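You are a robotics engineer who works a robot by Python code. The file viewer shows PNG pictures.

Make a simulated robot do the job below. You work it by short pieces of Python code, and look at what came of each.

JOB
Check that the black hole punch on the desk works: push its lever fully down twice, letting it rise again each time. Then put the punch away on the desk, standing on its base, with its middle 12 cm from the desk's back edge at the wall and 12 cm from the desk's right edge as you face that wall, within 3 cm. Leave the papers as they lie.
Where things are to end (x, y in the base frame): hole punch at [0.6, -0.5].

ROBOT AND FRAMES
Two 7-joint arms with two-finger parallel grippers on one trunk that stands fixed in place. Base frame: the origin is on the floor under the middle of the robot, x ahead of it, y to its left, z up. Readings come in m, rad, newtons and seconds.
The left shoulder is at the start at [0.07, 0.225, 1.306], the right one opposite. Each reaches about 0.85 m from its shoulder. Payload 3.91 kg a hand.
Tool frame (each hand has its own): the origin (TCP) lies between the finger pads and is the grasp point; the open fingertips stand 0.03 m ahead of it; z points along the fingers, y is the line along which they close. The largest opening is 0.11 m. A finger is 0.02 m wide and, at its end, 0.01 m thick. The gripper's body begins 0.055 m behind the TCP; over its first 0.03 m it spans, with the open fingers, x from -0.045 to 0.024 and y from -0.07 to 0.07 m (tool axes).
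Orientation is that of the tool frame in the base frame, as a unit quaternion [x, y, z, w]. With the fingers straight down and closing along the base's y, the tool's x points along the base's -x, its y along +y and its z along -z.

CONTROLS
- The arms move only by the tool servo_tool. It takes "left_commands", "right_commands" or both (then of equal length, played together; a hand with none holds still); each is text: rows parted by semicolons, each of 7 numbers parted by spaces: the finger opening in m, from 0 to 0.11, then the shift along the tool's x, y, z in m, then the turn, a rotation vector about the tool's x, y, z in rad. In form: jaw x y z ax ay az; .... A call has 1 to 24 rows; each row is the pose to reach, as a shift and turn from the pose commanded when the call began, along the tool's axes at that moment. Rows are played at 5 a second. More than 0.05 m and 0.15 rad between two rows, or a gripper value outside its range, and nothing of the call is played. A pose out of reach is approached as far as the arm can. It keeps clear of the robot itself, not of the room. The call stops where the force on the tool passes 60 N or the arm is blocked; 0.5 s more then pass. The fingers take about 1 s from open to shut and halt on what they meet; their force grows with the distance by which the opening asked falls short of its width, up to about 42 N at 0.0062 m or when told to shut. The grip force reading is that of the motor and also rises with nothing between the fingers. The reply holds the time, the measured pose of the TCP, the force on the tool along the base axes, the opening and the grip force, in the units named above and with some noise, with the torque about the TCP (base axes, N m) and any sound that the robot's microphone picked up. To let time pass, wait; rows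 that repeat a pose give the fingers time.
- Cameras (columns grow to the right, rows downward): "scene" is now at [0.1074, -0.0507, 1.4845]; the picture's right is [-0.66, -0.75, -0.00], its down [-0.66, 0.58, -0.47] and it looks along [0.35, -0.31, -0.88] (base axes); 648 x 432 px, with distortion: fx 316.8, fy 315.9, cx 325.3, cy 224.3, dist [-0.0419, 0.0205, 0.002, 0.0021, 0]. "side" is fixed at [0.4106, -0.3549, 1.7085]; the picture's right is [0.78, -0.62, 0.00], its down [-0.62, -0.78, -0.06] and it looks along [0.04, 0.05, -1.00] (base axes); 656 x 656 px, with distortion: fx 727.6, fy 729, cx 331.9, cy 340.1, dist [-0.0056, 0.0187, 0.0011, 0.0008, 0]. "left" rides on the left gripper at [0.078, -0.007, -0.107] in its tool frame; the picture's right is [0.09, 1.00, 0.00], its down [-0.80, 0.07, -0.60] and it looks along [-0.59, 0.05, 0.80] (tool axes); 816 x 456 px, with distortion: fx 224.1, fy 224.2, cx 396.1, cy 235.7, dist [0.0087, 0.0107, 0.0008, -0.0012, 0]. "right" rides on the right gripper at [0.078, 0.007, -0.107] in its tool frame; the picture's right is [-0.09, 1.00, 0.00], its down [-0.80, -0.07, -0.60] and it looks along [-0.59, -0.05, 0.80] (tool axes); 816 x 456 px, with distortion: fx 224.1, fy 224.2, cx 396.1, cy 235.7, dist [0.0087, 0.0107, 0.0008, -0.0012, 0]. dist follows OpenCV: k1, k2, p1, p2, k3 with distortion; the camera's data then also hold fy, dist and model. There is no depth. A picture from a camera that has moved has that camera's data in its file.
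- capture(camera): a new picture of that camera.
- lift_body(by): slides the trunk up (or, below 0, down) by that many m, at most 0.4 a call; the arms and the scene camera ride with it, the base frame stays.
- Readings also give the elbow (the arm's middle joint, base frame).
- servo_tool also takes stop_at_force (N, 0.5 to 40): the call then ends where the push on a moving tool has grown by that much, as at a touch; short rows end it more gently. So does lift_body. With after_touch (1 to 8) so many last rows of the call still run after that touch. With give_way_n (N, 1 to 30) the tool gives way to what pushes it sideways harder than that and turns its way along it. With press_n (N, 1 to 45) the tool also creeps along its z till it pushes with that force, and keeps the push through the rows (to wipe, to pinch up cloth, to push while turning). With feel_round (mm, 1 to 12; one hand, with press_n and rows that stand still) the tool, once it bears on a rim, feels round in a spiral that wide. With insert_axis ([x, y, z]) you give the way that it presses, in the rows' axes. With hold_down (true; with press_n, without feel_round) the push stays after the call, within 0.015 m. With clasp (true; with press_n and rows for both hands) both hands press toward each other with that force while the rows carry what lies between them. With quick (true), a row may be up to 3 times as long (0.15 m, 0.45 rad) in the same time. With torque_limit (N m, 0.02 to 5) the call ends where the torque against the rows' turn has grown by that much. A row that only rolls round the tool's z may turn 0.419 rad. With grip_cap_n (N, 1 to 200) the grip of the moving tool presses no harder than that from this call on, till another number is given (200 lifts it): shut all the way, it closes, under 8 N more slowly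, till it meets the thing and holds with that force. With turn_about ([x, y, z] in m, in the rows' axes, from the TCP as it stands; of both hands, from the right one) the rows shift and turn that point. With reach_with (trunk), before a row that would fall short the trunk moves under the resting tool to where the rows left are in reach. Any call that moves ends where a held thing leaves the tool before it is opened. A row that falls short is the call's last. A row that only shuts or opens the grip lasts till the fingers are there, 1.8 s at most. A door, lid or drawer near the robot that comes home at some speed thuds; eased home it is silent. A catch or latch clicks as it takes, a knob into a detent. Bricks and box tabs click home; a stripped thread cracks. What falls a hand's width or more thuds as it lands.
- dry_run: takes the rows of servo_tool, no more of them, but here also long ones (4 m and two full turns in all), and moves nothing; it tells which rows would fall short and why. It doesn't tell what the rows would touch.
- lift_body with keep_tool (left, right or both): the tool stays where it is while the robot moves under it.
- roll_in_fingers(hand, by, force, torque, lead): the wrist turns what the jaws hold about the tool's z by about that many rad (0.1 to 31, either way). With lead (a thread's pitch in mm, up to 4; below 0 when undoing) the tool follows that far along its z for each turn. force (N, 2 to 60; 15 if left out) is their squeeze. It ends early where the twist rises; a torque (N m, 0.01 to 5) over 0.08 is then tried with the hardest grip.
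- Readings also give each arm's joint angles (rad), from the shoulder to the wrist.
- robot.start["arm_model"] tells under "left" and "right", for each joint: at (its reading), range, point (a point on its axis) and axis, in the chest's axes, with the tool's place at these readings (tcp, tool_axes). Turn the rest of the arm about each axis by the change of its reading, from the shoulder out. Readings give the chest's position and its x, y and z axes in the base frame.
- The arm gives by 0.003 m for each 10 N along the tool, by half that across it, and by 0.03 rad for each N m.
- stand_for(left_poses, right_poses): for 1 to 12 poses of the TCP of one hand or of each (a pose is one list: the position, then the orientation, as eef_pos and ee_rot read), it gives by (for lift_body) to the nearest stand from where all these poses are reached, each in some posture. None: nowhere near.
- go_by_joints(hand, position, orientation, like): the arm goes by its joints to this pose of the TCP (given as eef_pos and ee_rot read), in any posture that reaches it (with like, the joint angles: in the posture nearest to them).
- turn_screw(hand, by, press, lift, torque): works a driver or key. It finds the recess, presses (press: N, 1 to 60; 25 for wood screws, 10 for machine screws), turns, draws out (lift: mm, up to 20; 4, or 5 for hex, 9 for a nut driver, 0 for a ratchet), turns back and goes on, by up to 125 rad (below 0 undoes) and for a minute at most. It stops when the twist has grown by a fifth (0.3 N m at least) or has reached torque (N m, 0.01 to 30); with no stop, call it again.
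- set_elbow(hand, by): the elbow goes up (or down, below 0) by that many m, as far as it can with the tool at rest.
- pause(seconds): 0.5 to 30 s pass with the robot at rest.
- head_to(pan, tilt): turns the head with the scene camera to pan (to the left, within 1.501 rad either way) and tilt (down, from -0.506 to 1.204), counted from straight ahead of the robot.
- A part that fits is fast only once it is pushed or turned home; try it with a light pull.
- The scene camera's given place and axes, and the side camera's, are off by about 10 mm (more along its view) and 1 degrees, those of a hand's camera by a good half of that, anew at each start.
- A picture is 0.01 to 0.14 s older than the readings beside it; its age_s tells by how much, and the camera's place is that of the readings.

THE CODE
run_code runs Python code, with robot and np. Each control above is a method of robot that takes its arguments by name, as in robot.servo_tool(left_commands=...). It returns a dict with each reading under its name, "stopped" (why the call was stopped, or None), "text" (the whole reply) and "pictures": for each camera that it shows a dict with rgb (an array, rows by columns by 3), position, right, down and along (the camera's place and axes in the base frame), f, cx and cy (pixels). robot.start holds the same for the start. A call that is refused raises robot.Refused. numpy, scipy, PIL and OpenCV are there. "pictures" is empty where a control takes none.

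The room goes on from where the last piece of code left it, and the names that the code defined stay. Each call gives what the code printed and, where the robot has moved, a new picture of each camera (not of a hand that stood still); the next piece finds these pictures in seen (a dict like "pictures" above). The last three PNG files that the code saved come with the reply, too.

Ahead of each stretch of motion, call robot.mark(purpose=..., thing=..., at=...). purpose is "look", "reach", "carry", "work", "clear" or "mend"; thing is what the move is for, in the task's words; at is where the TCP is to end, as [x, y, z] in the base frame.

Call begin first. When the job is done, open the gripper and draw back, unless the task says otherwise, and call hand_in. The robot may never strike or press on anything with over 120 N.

Request:
begin()

```text
The code runs in /workdir/runs/start0.
time: 0.0
left_eef_pos: [0.3682, -0.071, 0.9431]
left_ee_rot: [0.0, 1.0, 0.001, 0.0]
left_ft_force: [-0.6, -0.3, 0.1]
left_ft_torque: [0.0, 0.02, 0.0]
left_width: 0.1101
left_gripper_force: 0.0
left_joint angles: [0.157, -0.115, -0.805, 1.773, 0.089, -1.963, 0.728]
left_elbow: [0.1284, 0.1758, 1.0158]
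right_eef_pos: [0.2946, -0.3973, 1.0159]
right_ee_rot: [0.001, 1.0, 0.001, -0.001]
right_ft_force: [-0.1, -0.4, 0.4]
right_ft_torque: [0.0, 0.03, 0.01]
right_width: 0.11
right_gripper_force: 0.0
right_joint angles: [0.145, 2.028, -0.517, 2.316, -1.014, 0.108, 2.194]
right_elbow: [0.0669, -0.4988, 1.4301]
trunk travel left (down, up): [-0.801, 0.139]
chest position: [0.0033, -0.003, 1.3057]
chest axes: [[1.0, 0.0002, -0.0024], [-0.0002, 1.0, 0.0022], [0.0024, -0.0022, 1.0]]
head pan, tilt: [-0.723, 1.079]
at 0 s; pictures: scene, right, left, side
```

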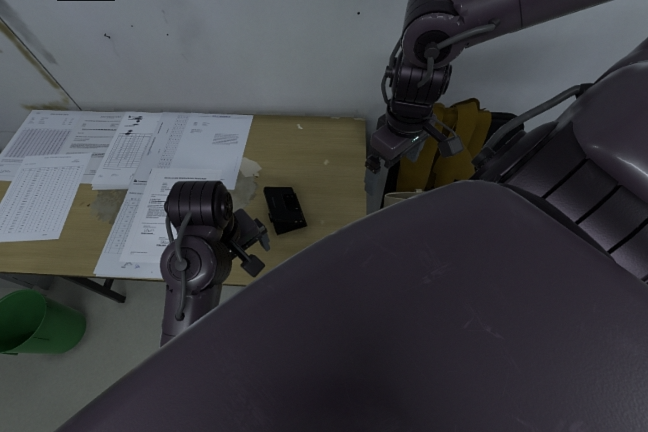

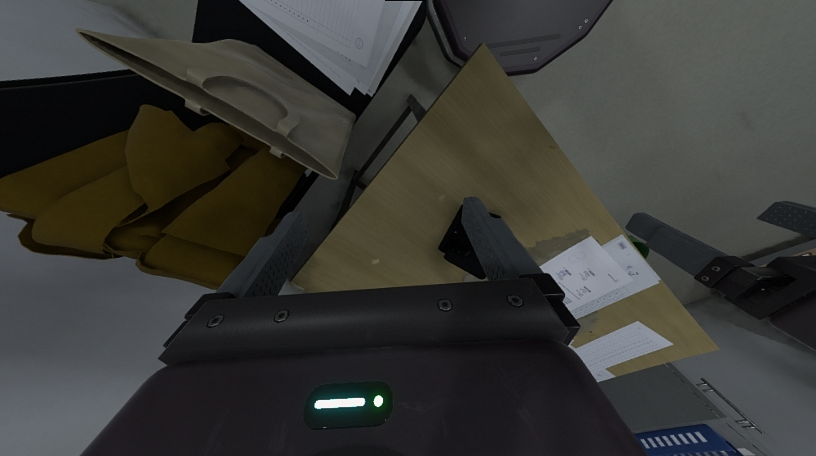

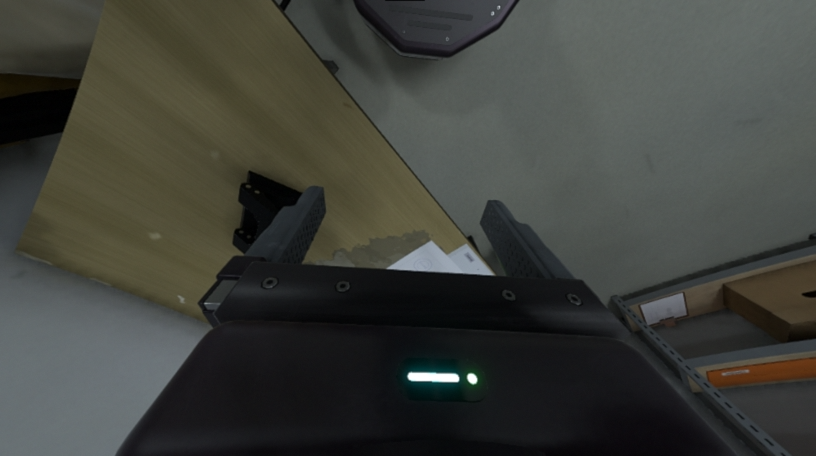

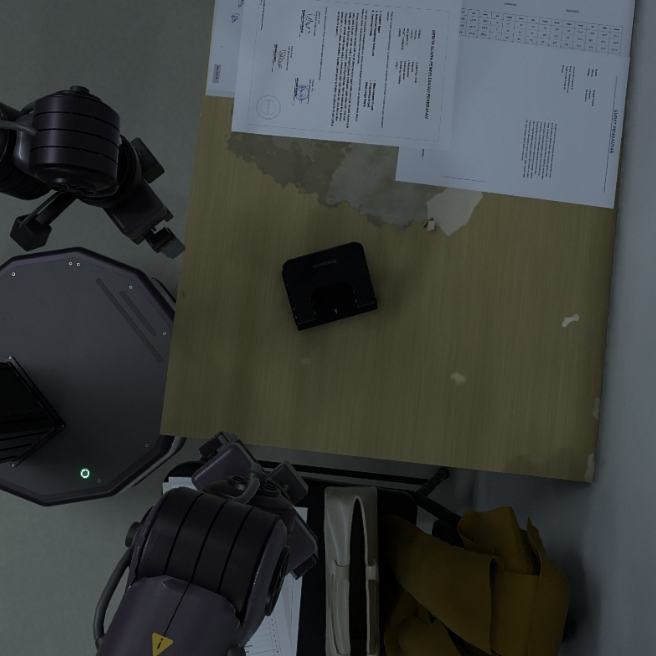

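```python
import cv2, numpy as np
from PIL import Image
P=robot.start['pictures']
for k,v in P.items():
    print(k,{a:(b if a!='rgb' else b.shape) for a,b in v.items()})
print([k for k in robot.start])
print(robot.start['arm_model'])
def crop(p,x0,y0,x1,y1,s,name,g=0.5):
    im=p['rgb'][y0:y1,x0:x1].astype(np.float32)/255
    im=cv2.resize(im,None,fx=s,fy=s,interpolation=cv2.INTER_CUBIC)
    im=np.clip(im,0,1)**g
    Image.fromarray((im*255).astype(np.uint8)).save(name)
crop(P['side'],260,220,400,350,7,'a.png',0.45)
crop(P['scene'],240,165,330,255,10,'b.png',0.45)
crop(P['left'],210,150,340,270,7,'c.png',0.45)
```

```text
scene {'position': array([ 0.1074, -0.0507,  1.4845]), 'right': array([-6.608e-01, -7.506e-01, -1.000e-04]), 'down': array([-0.6626,  0.5833, -0.4698]), 'along': array([ 0.3527, -0.3104, -0.8828]), 'f': 316.8, 'cx': 325.3, 'cy': 224.3, 'fy': 315.9, 'dist': array([-0.0419,  0.0205,  0.002 ,  0.0021,  0.    ]), 'model': 'radial', 'age_s': 0.026, 'rgb': (432, 648, 3)}
right {'position': array([ 0.2171, -0.3885,  1.1247]), 'right': array([8.570e-02, 9.963e-01, 5.000e-04]), 'down': array([ 0.8026, -0.0693,  0.5925]), 'along': array([ 0.5903, -0.0504, -0.8056]), 'f': 224.1, 'cx': 396.1, 'cy': 235.7, 'fy': 224.2, 'dist': array([ 0.0087,  0.0107,  0.0008, -0.0012,  0.    ]), 'model': 'radial', 'age_s': 0.031, 'rgb': (456, 816, 3)}
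left {'position': array([ 0.291 , -0.0781,  1.0496]), 'right': array([-0.0876,  0.9962,  0.0014]), 'down': array([0.8012, 0.0696, 0.5943]), 'along': array([ 0.5919,  0.0532, -0.8042]), 'f': 224.1, 'cx': 396.1, 'cy': 235.7, 'fy': 224.2, 'dist': array([ 0.0087,  0.0107,  0.0008, -0.0012,  0.    ]), 'model': 'radial', 'age_s': 0.029, 'rgb': (456, 816, 3)}
side {'position': array([ 0.4106, -0.3549,  1.7085]), 'right': array([ 0.7809, -0.6247,  0.    ]), 'down': array([-0.6234, -0.7793, -0.0642]), 'along': array([ 0.0401,  0.0501, -0.9979]), 'f': 727.6, 'cx': 331.9, 'cy': 340.1, 'fy': 729.0, 'dist': array([-0.0056,  0.0187,  0.0011,  0.0008,  0.    ]), 'model': 'radial', 'age_s': 0.055, 'rgb': (656, 656, 3)}
['stopped', 'text', 'time', 'left_eef_pos', 'left_ee_rot', 'left_ft_force', 'left_ft_torque', 'left_width', 'left_gripper_force', 'left_joint angles', 'left_elbow', 'right_eef_pos', 'right_ee_rot', 'right_ft_force', 'right_ft_torque', 'right_width', 'right_gripper_force', 'right_joint angles', 'right_elbow', 'trunk travel left (down, up)', 'chest position', 'chest axes', 'head pan, tilt', 'pictures', 'arm_model']
{'left': {'at': [0.15691, -0.11432, -0.80407, 1.77256, 0.08954, -1.96297, 0.72728], 'range': [[-1.15192, 2.96706], [-0.40143, 2.56563], [-2.56563, 2.56563], [0.03491, 2.51327], [-1.46608, 1.46608], [-2.00713, 2.00713], [-3.00197, 3.00197]], 'point': [[0.0668, 0.1579, 0.0], [0.0668, 0.2279, -0.0002], [0.081, 0.2174, -0.0884], [0.1276, 0.1787, -0.2905], [0.312, -0.0195, -0.1991], [0.3636, -0.0654, -0.17], [0.3638, -0.0656, -0.225]], 'axis': [[0.0, -1.0, 0.0022], [0.9873, 0.0003, 0.1587], [-0.1576, 0.1163, 0.9806], [-0.7236, -0.6893, -0.0345], [-0.2891, 0.2573, 0.9221], [-0.6647, -0.7471, 0.0001], [-0.0039, 0.0035, 1.0]], 'slides': [False, False, False, False, False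, False, False], 'tcp': [0.3644, -0.0661, -0.36], 'tool_axes': [[-1.0, -0.0002, -0.0039], [-0.0002, 1.0, -0.0035], [0.0039, -0.0035, -1.0]]}, 'right': {'at': [0.14573, 2.02755, -0.51627, 2.3157, -1.01351, 0.10786, 2.19318], 'range': [[-1.15192, 2.96706], [-0.40143, 2.56563], [-2.56563, 2.56563], [0.03491, 2.51327], [-1.46608, 1.46608], [-2.00713, 2.00713], [-3.00197, 3.00197]], 'point': [[0.0668, -0.1521, 0.0007], [0.0668, -0.2221, 0.0008], [0.061, -0.3028, 0.0403], [0.0658, -0.4954, 0.1261], [0.2839, -0.3841, -0.0211], [0.2889, -0.3909, -0.0957], [0.2891, -0.3911, -0.1507]], 'axis': [[0.0, -1.0, 0.0022], [-0.9891, -0.0003, -0.1476], [-0.0651, -0.8965, 0.4382], [0.3731, 0.3854, 0.8439], [0.5796, -0.8071, 0.1123], [0.8122, 0.5834, 0.0011], [0.0037, -0.0032, -1.0]], 'slides': [False, False, False, False, False, False, False], 'tcp': [0.2896, -0.3915, -0.2857], 'tool_axes': [[-1.0, -0.0005, -0.0037], [-0.0005, 1.0, -0.0032], [0.0037, -0.0032, -1.0]]}}
at 0 s; pictures: a.png, b.png, c.png
```

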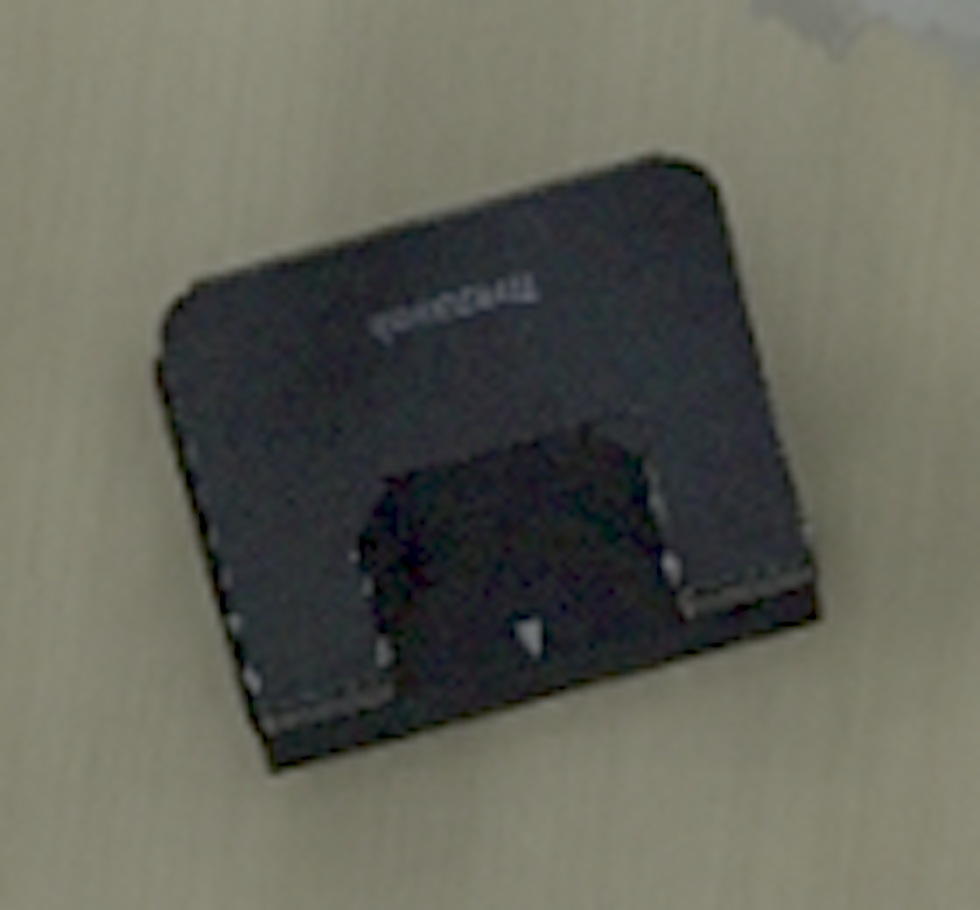

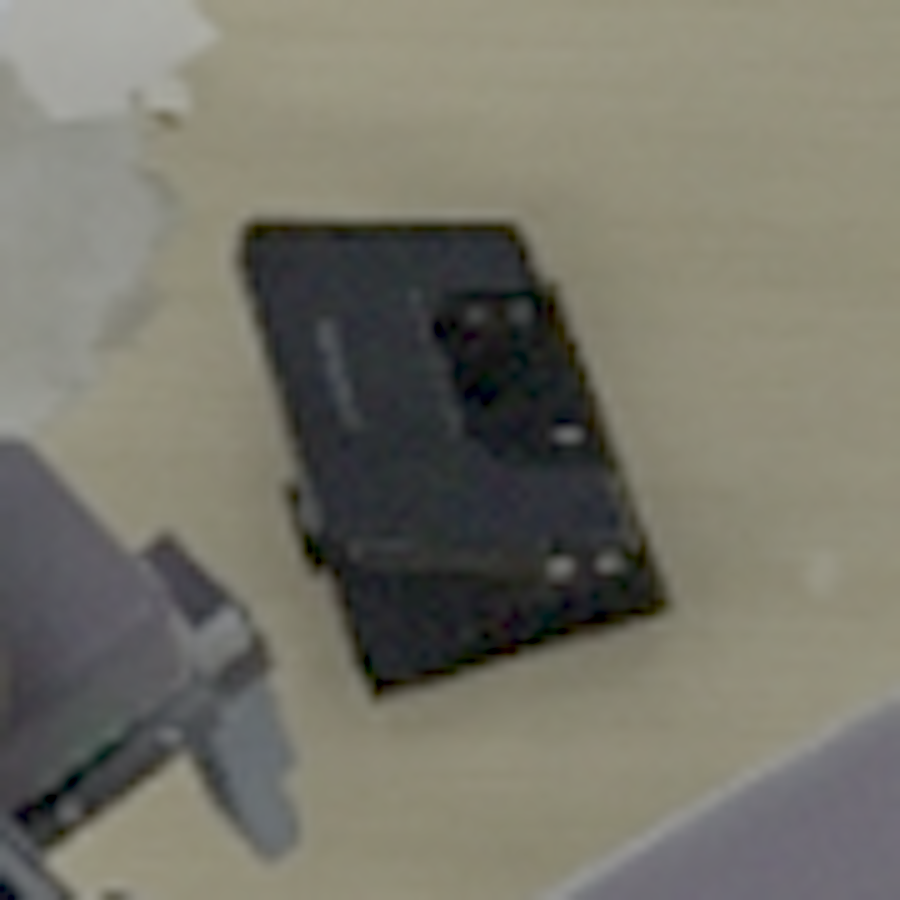

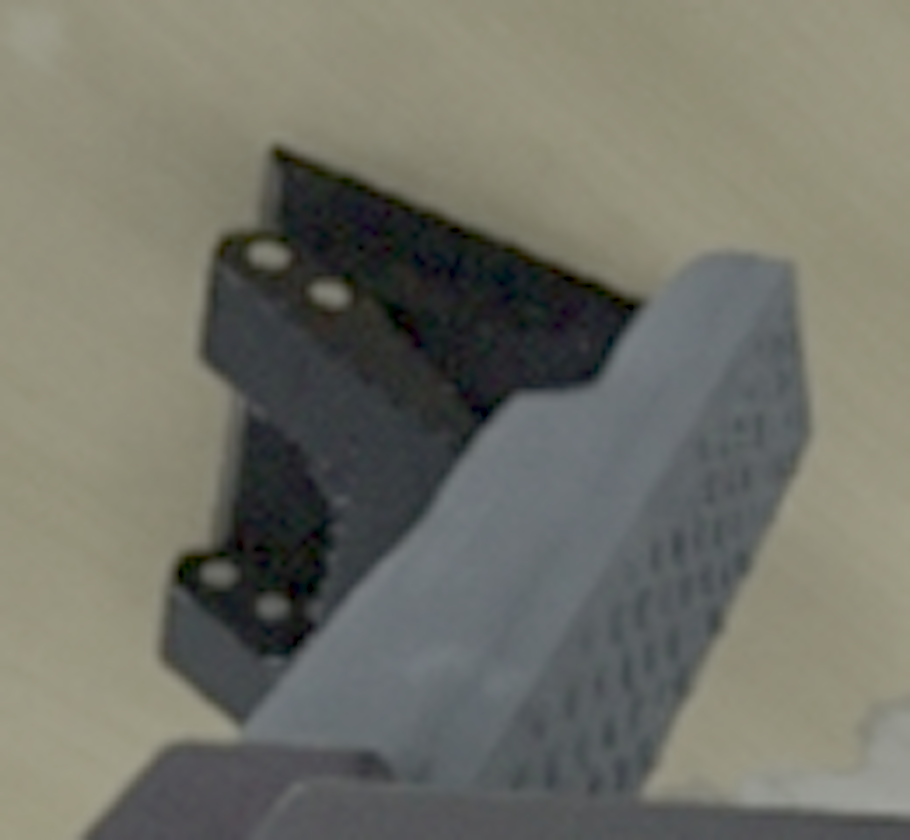

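```python
def ray(p,u,v):
    K=np.array([[p['f'],0,p['cx']],[0,p.get('fy',p['f']),p['cy']],[0,0,1]])
    x,y=cv2.undistortPoints(np.array([[[u,v]]],float),K,np.array(p['dist'],float))[0,0]
    d=x*np.array(p['right'])+y*np.array(p['down'])+np.array(p['along'])
    return np.array(p['position']),d/np.linalg.norm(d)
def onz(p,u,v,z):
    o,d=ray(p,u,v); return o+d*(z-o[2])/d[2]
def proj(p,X):
    X=np.atleast_2d(X).astype(float)
    R=np.array([p['right'],p['down'],p['along']]);Y=(X-p['position'])@R.T
    K=np.array([[p['f'],0,p['cx']],[0,p.get('fy',p['f']),p['cy']],[0,0,1]])
    return cv2.projectPoints(Y,np.zeros(3),np.zeros(3),K,np.array(p['dist'],float))[0][:,0]
def tri(obs):
    A=np.zeros((3,3));b=np.zeros(3);rs=[]
    for p,u,v in obs:
        o,d=ray(p,u,v);M=np.eye(3)-np.outer(d,d);A+=M;b+=M@o;rs.append((o,M))
    X=np.linalg.solve(A,b)
    return X.round(4),[round(float(np.linalg.norm(M@(X-o))),4) for o,M in rs]
def avg(cam,n=8):
    ims=[]
    for i in range(n):
        p=robot.capture(camera=cam)['pictures'][cam]; ims.append(p['rgb'].astype(np.float32))
    p=dict(p);p['rgb']=np.mean(ims,0);return p
A={c:avg(c,8) for c in ['side','scene','left','right']}
S,C,L,R_=A['side'],A['scene'],A['left'],A['right']
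print(tri([(S,458,377),(C,326,161),(L,154,236),(R_,375,262)]))
print(tri([(S,570,320),(C,299,126),(L,181,299)]))
print(tri([(S,161,433),(R_,484,43)]))
print(tri([(S,592,481),(C,366,118),(L,17,249)]))
crop(S,260,220,400,350,7,'a.png',0.45)
crop(C,240,165,330,255,10,'b.png',0.45)
crop(R_,420,180,530,290,8,'c.png',0.45)
```

```text
(array([ 0.5525, -0.4538,  0.7511]), [0.007, 0.0066, 0.0062, 0.0124])
(array([ 0.7136, -0.4811,  0.751 ]), [0.0027, 0.0066, 0.0041])
(array([ 0.1953, -0.2622,  0.7185]), [0.0051, 0.0051])
(array([ 0.5997, -0.6633,  0.7481]), [0.001, 0.0069, 0.0067])
at 0 s; pictures: a.png, b.png, c.png
```

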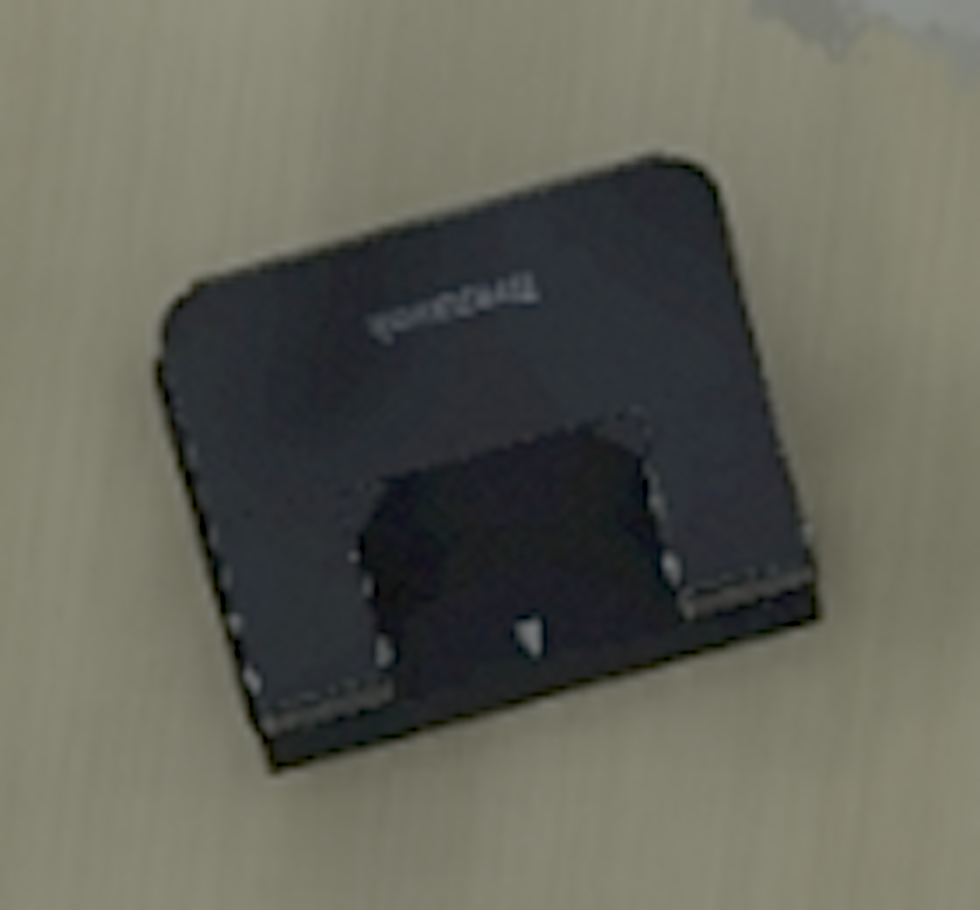

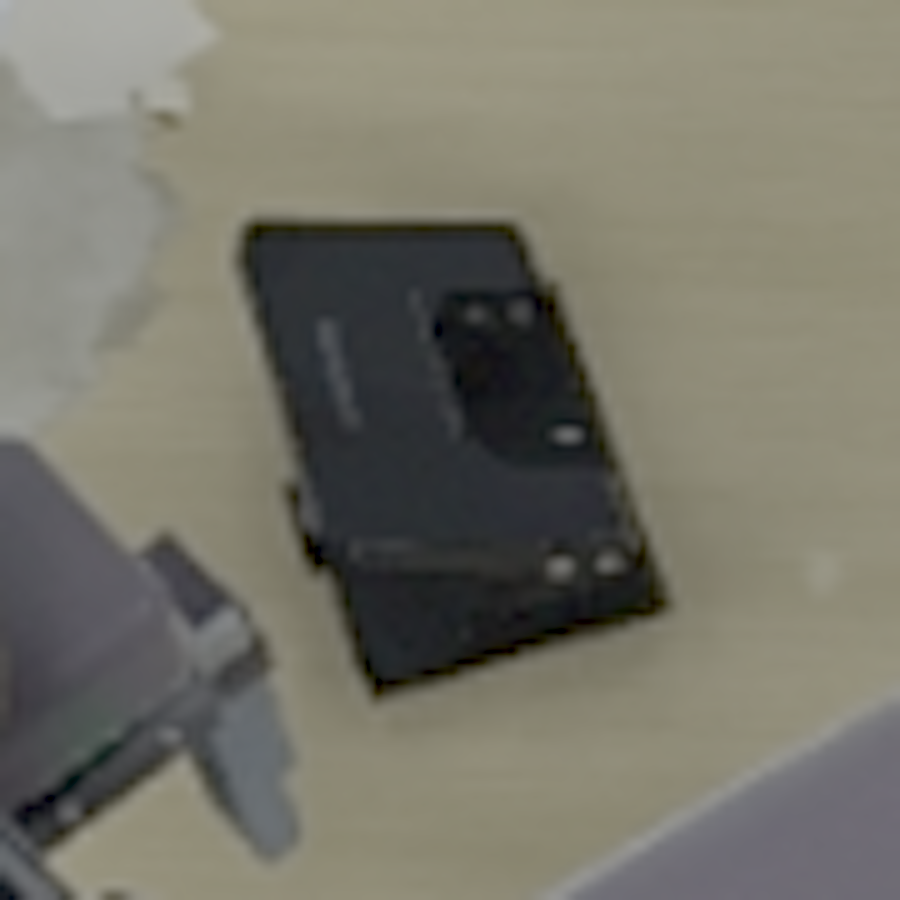

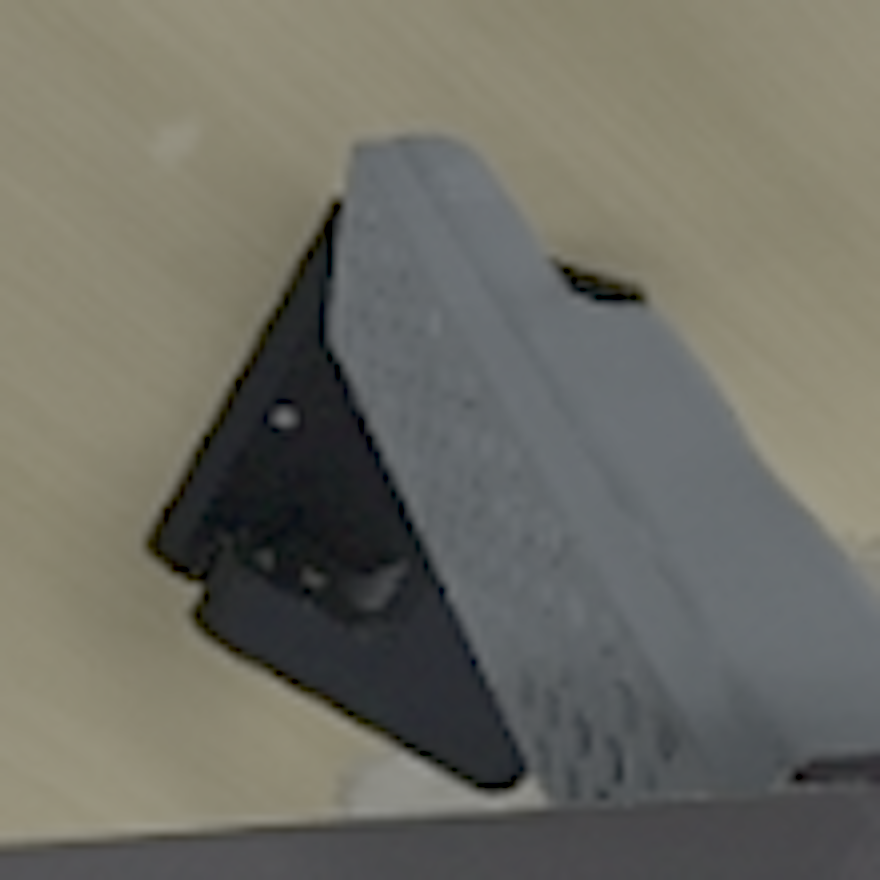

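```python
crop(L,0,100,520,340,3,'a.png',0.6)
crop(R_,270,20,740,400,3,'b.png',0.6)
crop(C,80,95,400,300,5,'c.png',0.6)
```

```text
at 0 s; pictures: a.png, b.png, c.png
```

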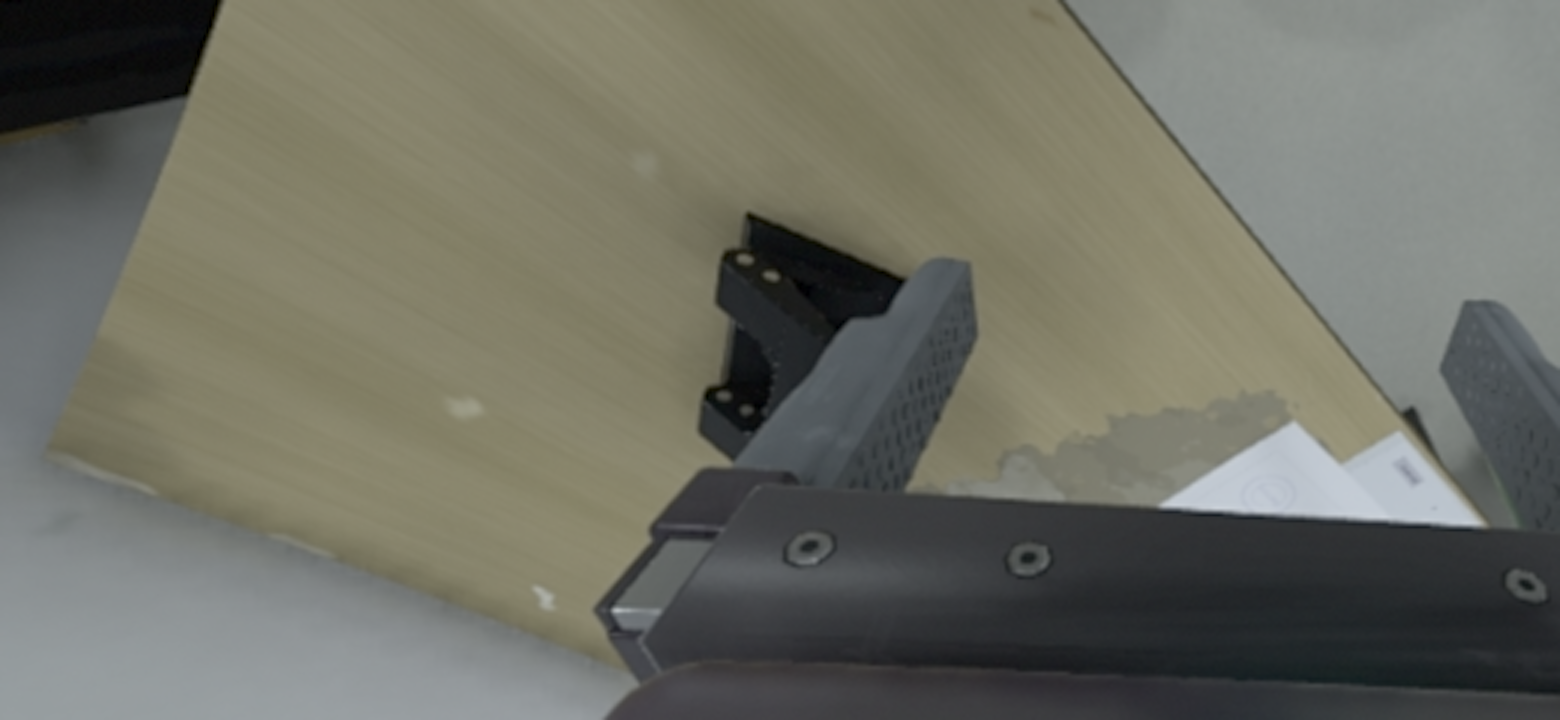

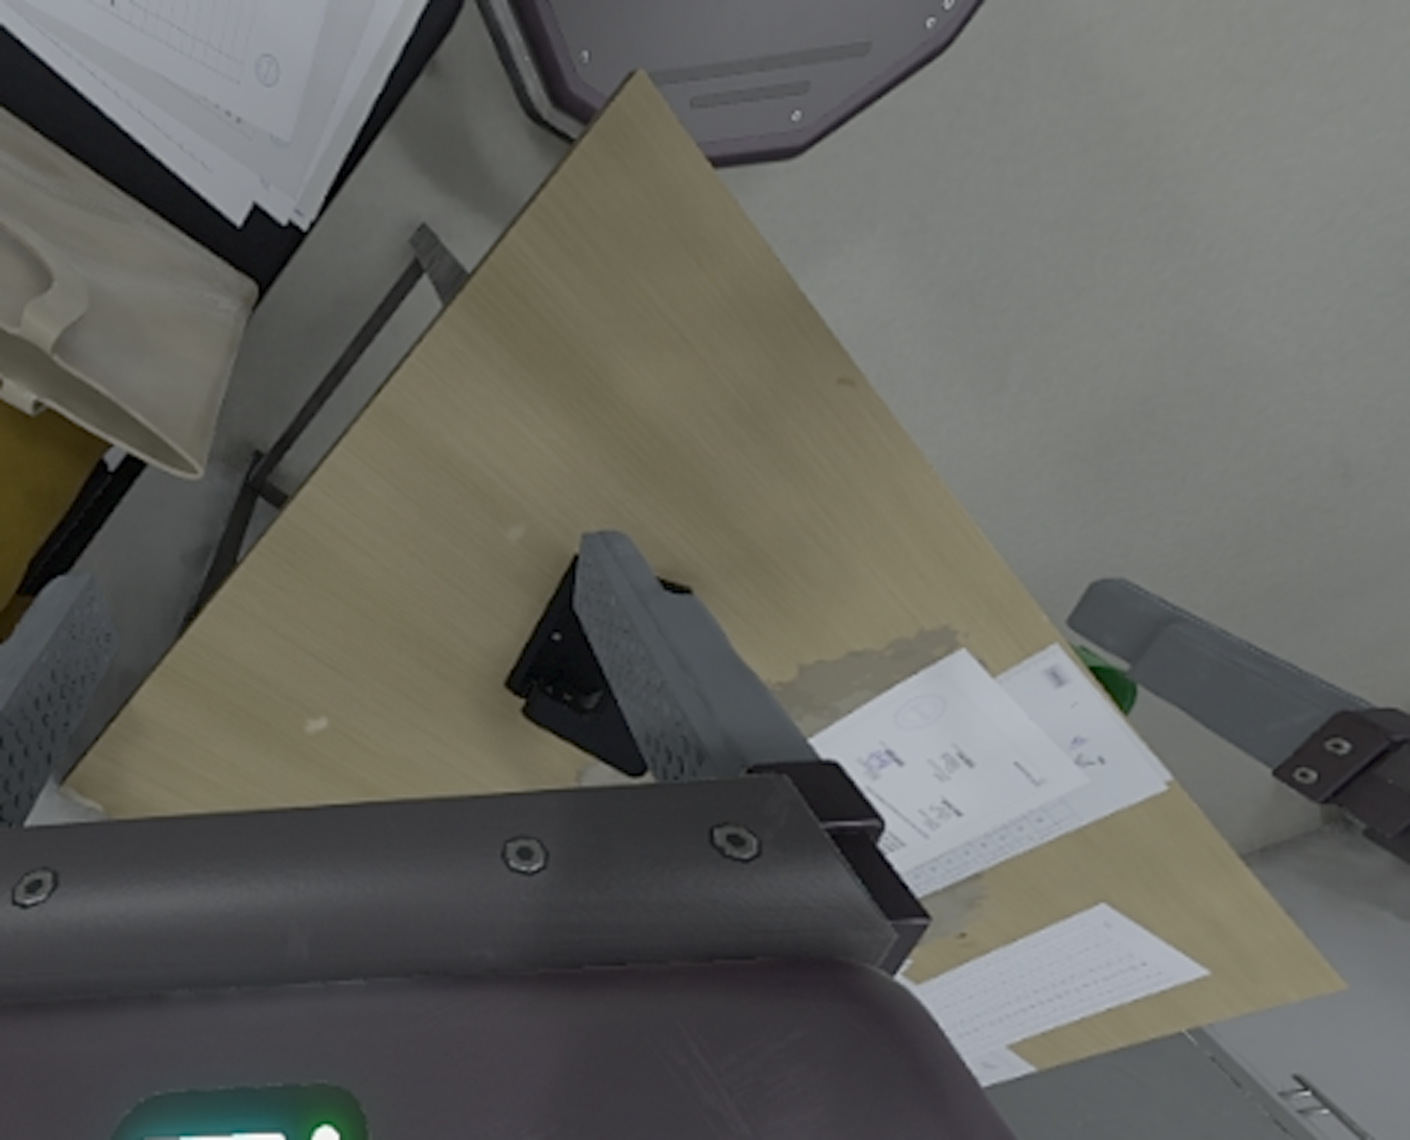

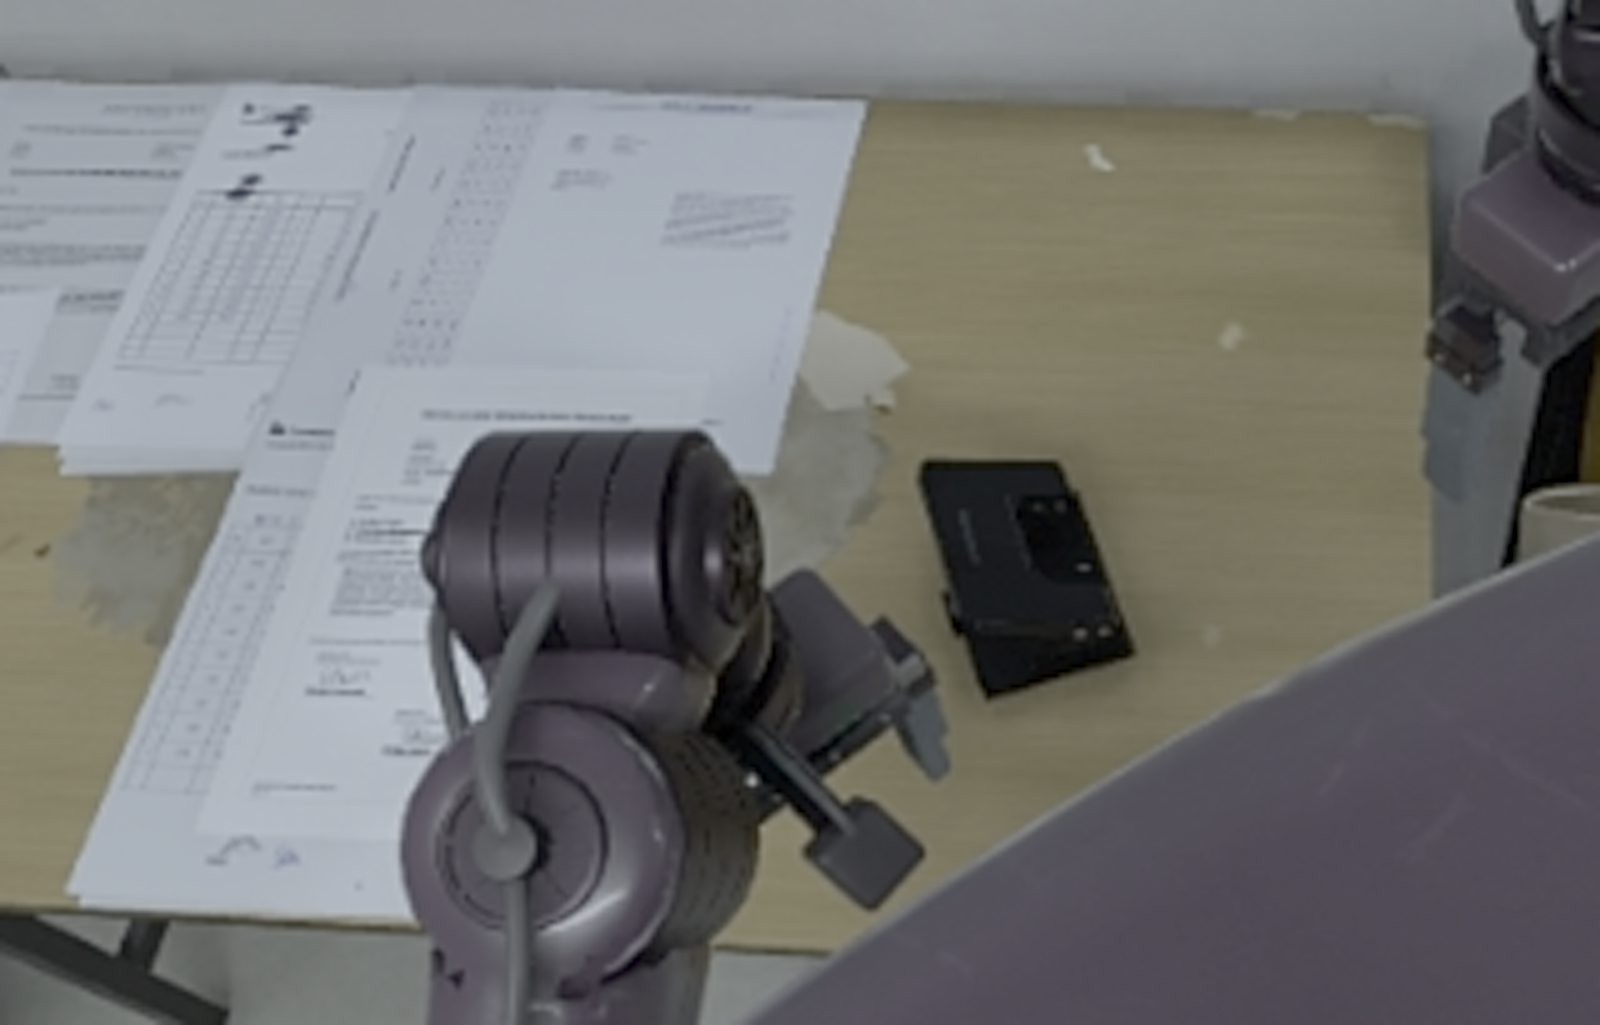

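```python
crop(S,140,70,640,510,3,'a.png',0.6)
crop(L,210,150,340,270,7,'b.png',0.4)
```

```text
at 0 s; pictures: a.png, b.png
```

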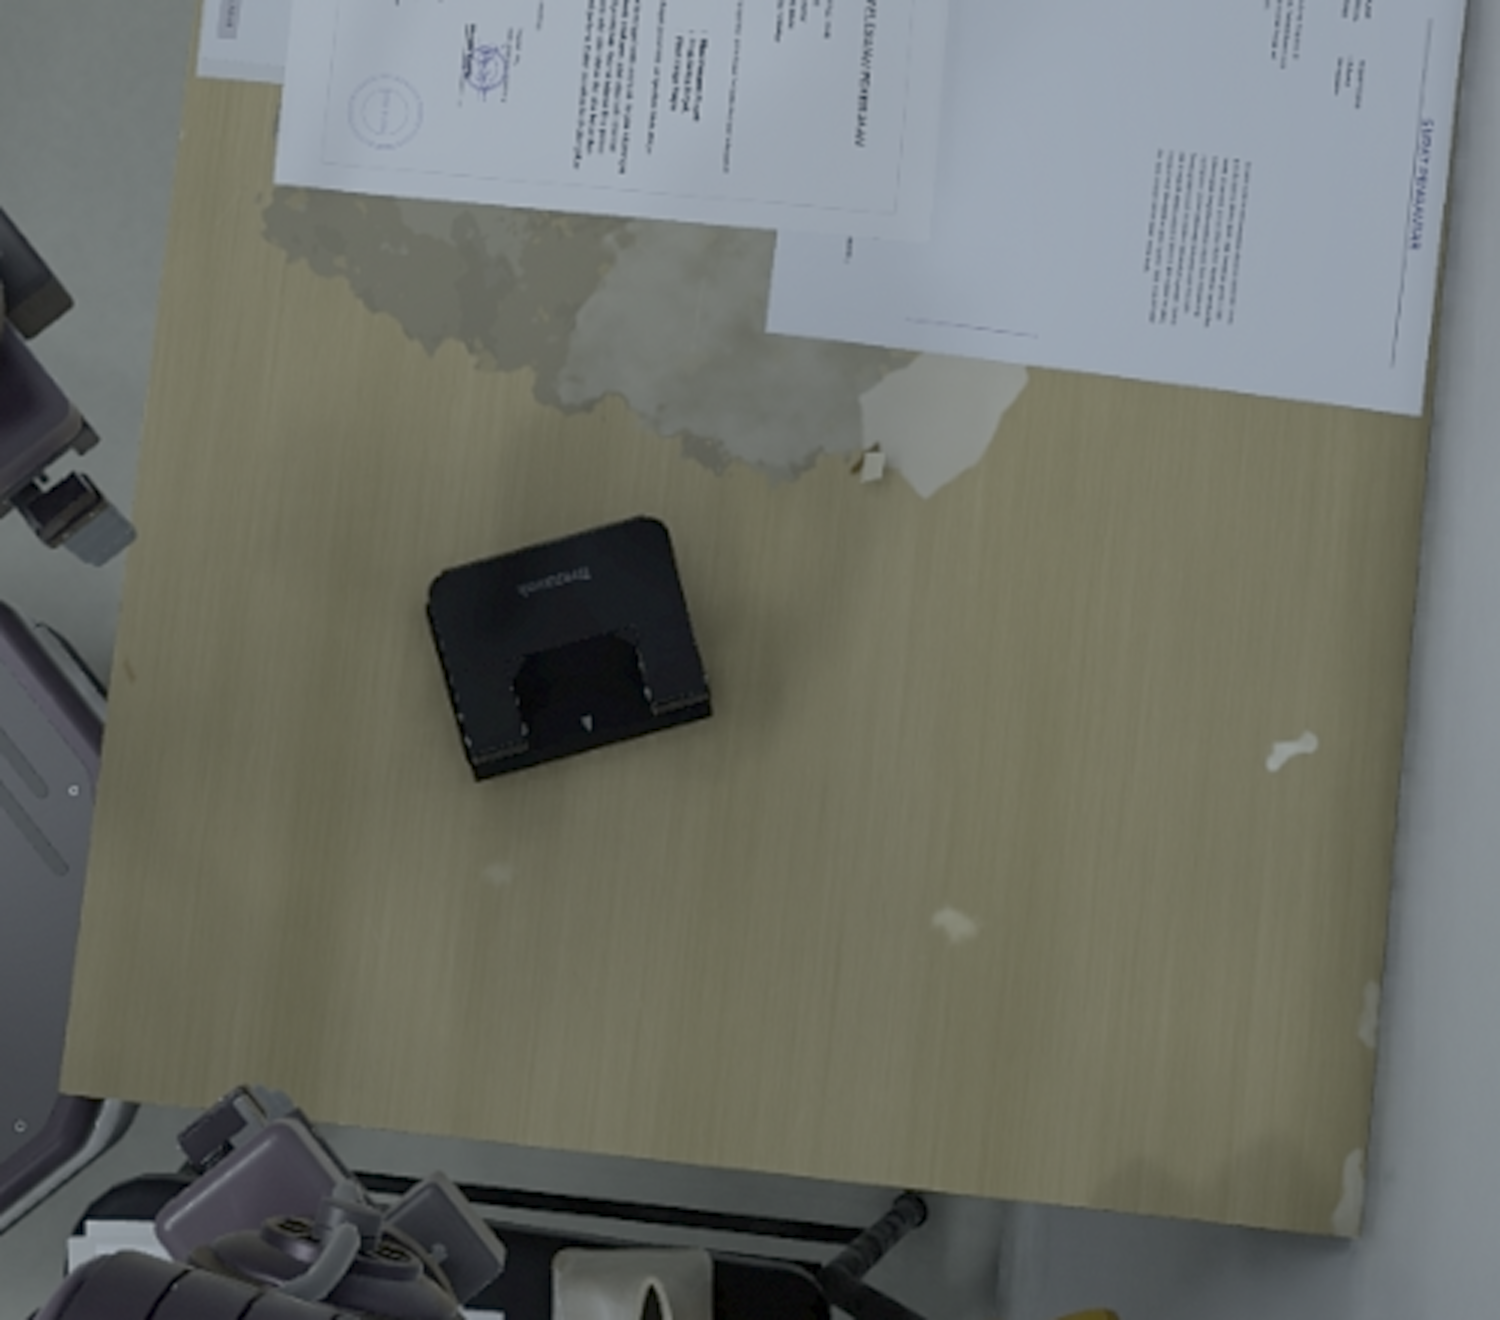

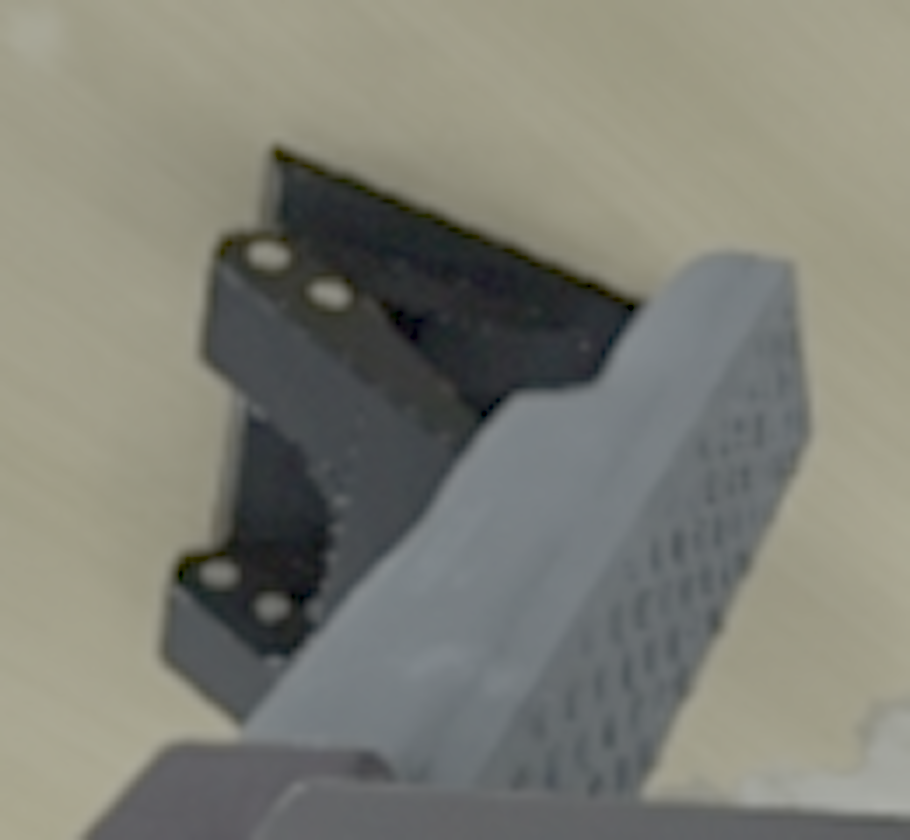

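```python
from scipy.optimize import least_squares
from scipy.spatial.transform import Rotation as Rot
def uc(x0,y0,s): return lambda u,v:(x0+(u+.5)/s-.5,y0+(v+.5)/s-.5)
l=uc(0,100,3);r=uc(270,20,3);c=uc(80,95,5);s=uc(140,70,3)
s7=uc(260,220,7);c10=uc(240,165,10);l7=uc(210,150,7);r8=uc(420,180,8)
desk={'m1':dict(side=s(954,924),scene=c(1231,335),left=l(464,408),right=r(316,724)),
'm2':dict(side=s(1291,749),scene=c(1098,158),left=l(544,597)),
'm3':dict(side=s(497,873),scene=c(1212,635),left=l(645,163),right=r(516,532)),
'FR':dict(side=s(60,1092),right=r(641,68)),
'BR':dict(side=s(1357,1237),scene=c(1428,120),left=l(47,452),right=r(60,788)),
'p1':dict(side=s(274,183),left=l(1294,421),right=r(963,648)),
'p2':dict(side=s(197,76),left=l(1401,431),right=r(1058,643)),
'p3':dict(side=s(767,331),scene=c(773,472)),
'p4':dict(side=s(1421,415),scene=c(867,101)),
'm4':dict(side=s(128,669),left=l(1043,15),right=r(846,381)),
'm5':dict(side=s(925,497),scene=c(909,367)),
'm6':dict(scene=c(42,551),right=r(962,936)),
'p5':dict(scene=c(66,890),right=r(1166,790)),
}
free={'riv1':dict(scene=c10(609,562),left=l7(268,254)),
'riv2':dict(scene=c10(560,567),left=l7(329,293)),
'riv3':dict(scene=c10(519,312),left=l7(218,573),right=r8(265,558),side=s7(671,568)),
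'riv4':dict(scene=c10(476,314),left=l7(271,606),right=r8(314,578),side=s7(657,503)),
'arrow':dict(scene=c10(567,434),right=r8(285,414),side=s7(530,636)),
}
cams=['side','scene','left','right']
def adj(p,x):
    q=dict(p);Rm=Rot.from_rotvec(x[3:]).as_matrix()
    q['position']=p['position']+x[:3]
    for k in['right','down','along']:q[k]=Rm@p[k]
    return q
def unpack(x):
    cs={k:adj(A[k],x[6*i:6*i+6]) for i,k in enumerate(cams)}
    h=x[24];pts={};j=25
    for k in desk: pts[k]=np.array([x[j],x[j+1],h]);j+=2
    for k in free: pts[k]=x[j:j+3];j+=3
    return cs,pts
def res(x):
    cs,pts=unpack(x);o=[]
    for i,k in enumerate(cams):
        f=1 if i<2 else .55
        o+=list(x[6*i:6*i+3]/(0.007*f))+list(x[6*i+3:6*i+6]/(0.011*f))
    for k,ob in {**desk,**free}.items():
        for cn,uv in ob.items(): o+=list((proj(cs[cn],pts[k])[0]-uv)/0.5)
    return np.array(o)
x0=[0]*24+[.75]
for k,ob in desk.items():
    cn=list(ob)[0];x0+=list(onz(A[cn],*ob[cn],.75)[:2])
for k,ob in free.items(): x0+=list(tri([(A[cn],*uv) for cn,uv in ob.items()])[0])
sol=least_squares(res,np.array(x0,float),x_scale=0.01)
CS,pts=unpack(sol.x)
print(sol.cost,sol.x[:24].reshape(4,6).round(4))
cov=np.linalg.inv(sol.jac.T@sol.jac);print(np.sqrt(np.diag(cov))[24:].round(4))
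for k,v in pts.items():print(k,v.round(4))
h=sol.x[24]
e1=pts['FR']-pts['BR'];e1/=np.linalg.norm(e1);e2=np.array([e1[1],-e1[0],0]);print(e1,e2,pts['BR']+.12*e1+.12*e2)
for n,uv in [('bc1',s7(272,773)),('bc2',s7(823,617))]: print(n,onz(CS['side'],*uv,h+.005).round(4))
for n,uv in [('bc1',c10(670,606)),('bc4',c10(376,697))]: print(n,onz(CS['scene'],*uv,h).round(4))
print('bc1',onz(CS['left'],*l7(275,145),h).round(4))
print('bc2',onz(CS['right'],*r8(146,545),h).round(4))
print('logo',tri([(CS['side'],*s7(455,308)),(CS['scene'],*c10(339,373))]))
print('far lever corner',tri([(CS['side'],*s7(700,168)),(CS['scene'],*c10(247,226)),(CS['right'],*r8(510,790))]))
print('far hinge corner',tri([(CS['side'],*s7(812,565)),(CS['scene'],*c10(515,224)),(CS['right'],*r8(195,620)),(CS['left'],*l7(162,655))]))
```

```text
15.946871208991189 [[ 0.0024 -0.0046  0.0055 -0.0004  0.0021  0.0027]
 [-0.0082  0.0009 -0.     -0.0018 -0.0024 -0.0071]
 [ 0.0037 -0.006  -0.0003 -0.0012  0.0008  0.003 ]
 [-0.0019  0.0071 -0.0014  0.0066  0.0084  0.001 ]]
[0.0047 0.004  0.0036 0.0052 0.004  0.0031 0.0028 0.0029 0.0027 0.0046
 0.0051 0.0038 0.0036 0.0039 0.0039 0.0046 0.0031 0.0065 0.0039 0.0029
 0.0028 0.0047 0.0031 0.0071 0.0051 0.0054 0.0053 0.0039 0.0039 0.0065
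 0.0041 0.0038 0.0067 0.0035 0.0028 0.0045 0.0036 0.0028 0.0045 0.0035
 0.0028 0.0049]
m1 [ 0.5498 -0.4544  0.748 ]
m2 [ 0.7149 -0.4873  0.748 ]
m3 [ 0.4054 -0.3108  0.748 ]
FR [ 0.1947 -0.2662  0.748 ]
BR [ 0.6004 -0.6692  0.748 ]
p1 [ 0.5197 -0.0037  0.748 ]
p2 [0.5221 0.0577 0.748 ]
p3 [ 0.651  -0.1956  0.748 ]
p4 [ 0.8566 -0.4077  0.748 ]
m4 [ 0.3325 -0.1375  0.748 ]
m5 [ 0.6592 -0.2982  0.748 ]
m6 [0.8833 0.14   0.748 ]
p5 [0.6787 0.2092 0.748 ]
riv1 [ 0.4307 -0.2609  0.7802]
riv2 [ 0.4354 -0.2494  0.7847]
riv3 [ 0.5041 -0.2918  0.7811]
riv4 [ 0.509  -0.2809  0.7847]
arrow [ 0.4772 -0.2839  0.7594]
[-0.70956158  0.70464343  0.        ] [0.70464343 0.70956158 0.        ] [ 0.5998357  -0.49947396  0.74797619]
bc1 [ 0.4231 -0.2735  0.753 ]
bc2 [ 0.5233 -0.3153  0.753 ]
bc1 [ 0.4248 -0.2741  0.748 ]
bc4 [ 0.4553 -0.1998  0.748 ]
bc1 [ 0.4236 -0.2739  0.748 ]
bc2 [ 0.525  -0.3152  0.748 ]
logo (array([ 0.4994, -0.2343,  0.8172]), [0.0004, 0.0004])
far lever corner (array([ 0.5472, -0.2414,  0.8231]), [0.0017, 0.0003, 0.0019])
far hinge corner (array([ 0.5248, -0.3079,  0.7826]), [0.0005, 0.0016, 0.0022, 0.0012])
at 0 s; pictures: none, as the robot has not moved
```

```python
b1=np.array([.4237,-.2738,h]);b2=np.array([.5240,-.3153,h])
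U=(b2-b1)/np.linalg.norm(b2-b1);V=np.array([-U[1],U[0],0]);Z=np.array([0,0,1.]);O=(b1+b2)/2
def W(u,v,z):return O+u*U+v*V+z*Z
def loc(X):return np.array([(X-O)@U,(X-O)@V,(X-O)@Z]).round(4)
print(U,V,O)
for k in free:print(k,loc(pts[k]))
for n,uv,z in [('tip mid',s7(430,217),.076),('cut',s7(495,450),.056),('logo',s7(455,308),.069),('rear base corner',s7(153,365),.008),('hinge end',s7(325,703),.037)]:
    print(n,loc(onz(CS['side'],*uv,h+z)))
for uv in [(287,485),(314,570),(335,572),(376,697)]:
    print(uv,[loc(onz(CS['scene'],*c10(*uv),h+z)) for z in(0,.01,.07)])
def overlay(p,x0,y0,x1,y1,sc,lines,name,g=.4):
    im=p['rgb'][y0:y1,x0:x1].astype(np.float32)/255
    im=cv2.resize(im,None,fx=sc,fy=sc,interpolation=cv2.INTER_CUBIC)
    im=(np.clip(im,0,1)**g*255).astype(np.uint8).copy()
    for ln,col in lines:
        q=(proj(p,np.array(ln))-[x0,y0]+.5)*sc-.5
        cv2.polylines(im,[q.round().astype(np.int32)],True,col,1,cv2.LINE_AA)
    Image.fromarray(im).save(name)
def model(W):
    return [([W(-.054,0,z),W(.054,0,z),W(.054,.081,z),W(-.054,.081,z)],col) for z,col in[(0,(255,0,0)),(.011,(255,255,0))]]+[([W(-.052,.007,.037),W(.052,.007,.037),W(.052,.081,.077),W(-.052,.081,.077)],(0,255,0))]
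overlay(CS['scene'],240,165,330,255,10,model(W),'a.png')
overlay(CS['right'],420,180,530,290,8,model(W),'b.png')
overlay(CS['left'],210,150,340,270,7,model(W),'c.png')
def down(yaw): return Rot.from_euler('z',yaw)*Rot.from_quat([0,1,0,0])
yaw=np.arctan2(U[1],U[0]);print(yaw)
q=list(down(yaw).as_quat());q2=list(down(-np.pi/4).as_quat())
print(robot.stand_for(right_poses=[list(W(0,.06,.15))+q,list(W(0,.04,.032))+q,[.6,-.5,h+.032]+q,[.6,-.5,h+.15]+q])['text'])
print(robot.stand_for(right_poses=[list(W(0,.06,.15))+q,list(W(0,.04,.032))+q,[.6,-.5,h+.032]+q2,[.6,-.5,h+.15]+q2])['text'])
```

```text
[ 0.92402806 -0.38232467  0.        ] [0.38232467 0.92402806 0.        ] [ 0.47385    -0.29455     0.74797619]
riv1 [-0.0527  0.0146  0.0323]
riv2 [-0.0528  0.027   0.0367]
riv3 [0.0269 0.0141 0.0332]
riv4 [0.0273 0.0261 0.0367]
arrow [-0.001   0.0111  0.0114]
tip mid [0.0005 0.0808 0.076 ]
cut [0.0008 0.0406 0.056 ]
logo [0.0005 0.0651 0.069 ]
rear base corner [-0.0554  0.0806  0.008 ]
hinge end [-0.0413  0.007   0.037 ]
(287, 485) [array([0.0164, 0.0865, 0.    ]), array([0.0102, 0.0864, 0.01  ]), array([-0.0269,  0.0861,  0.07  ])]
(314, 570) [array([-0.0114,  0.0862,  0.    ]), array([-0.0172,  0.0862,  0.01  ]), array([-0.0521,  0.0859,  0.07  ])]
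(335, 572) [array([-0.0139,  0.0811,  0.    ]), array([-0.0197,  0.0811,  0.01  ]), array([-0.0543,  0.0812,  0.07  ])]
(376, 697) [array([-0.0534,  0.0805,  0.    ]), array([-0.0586,  0.0805,  0.01  ]), array([-0.0901,  0.0807,  0.07  ])]
-0.39231079029530846
by: -0.2
by: -0.2
at 0 s; pictures: scene, side, a.png, b.png, c.png
```

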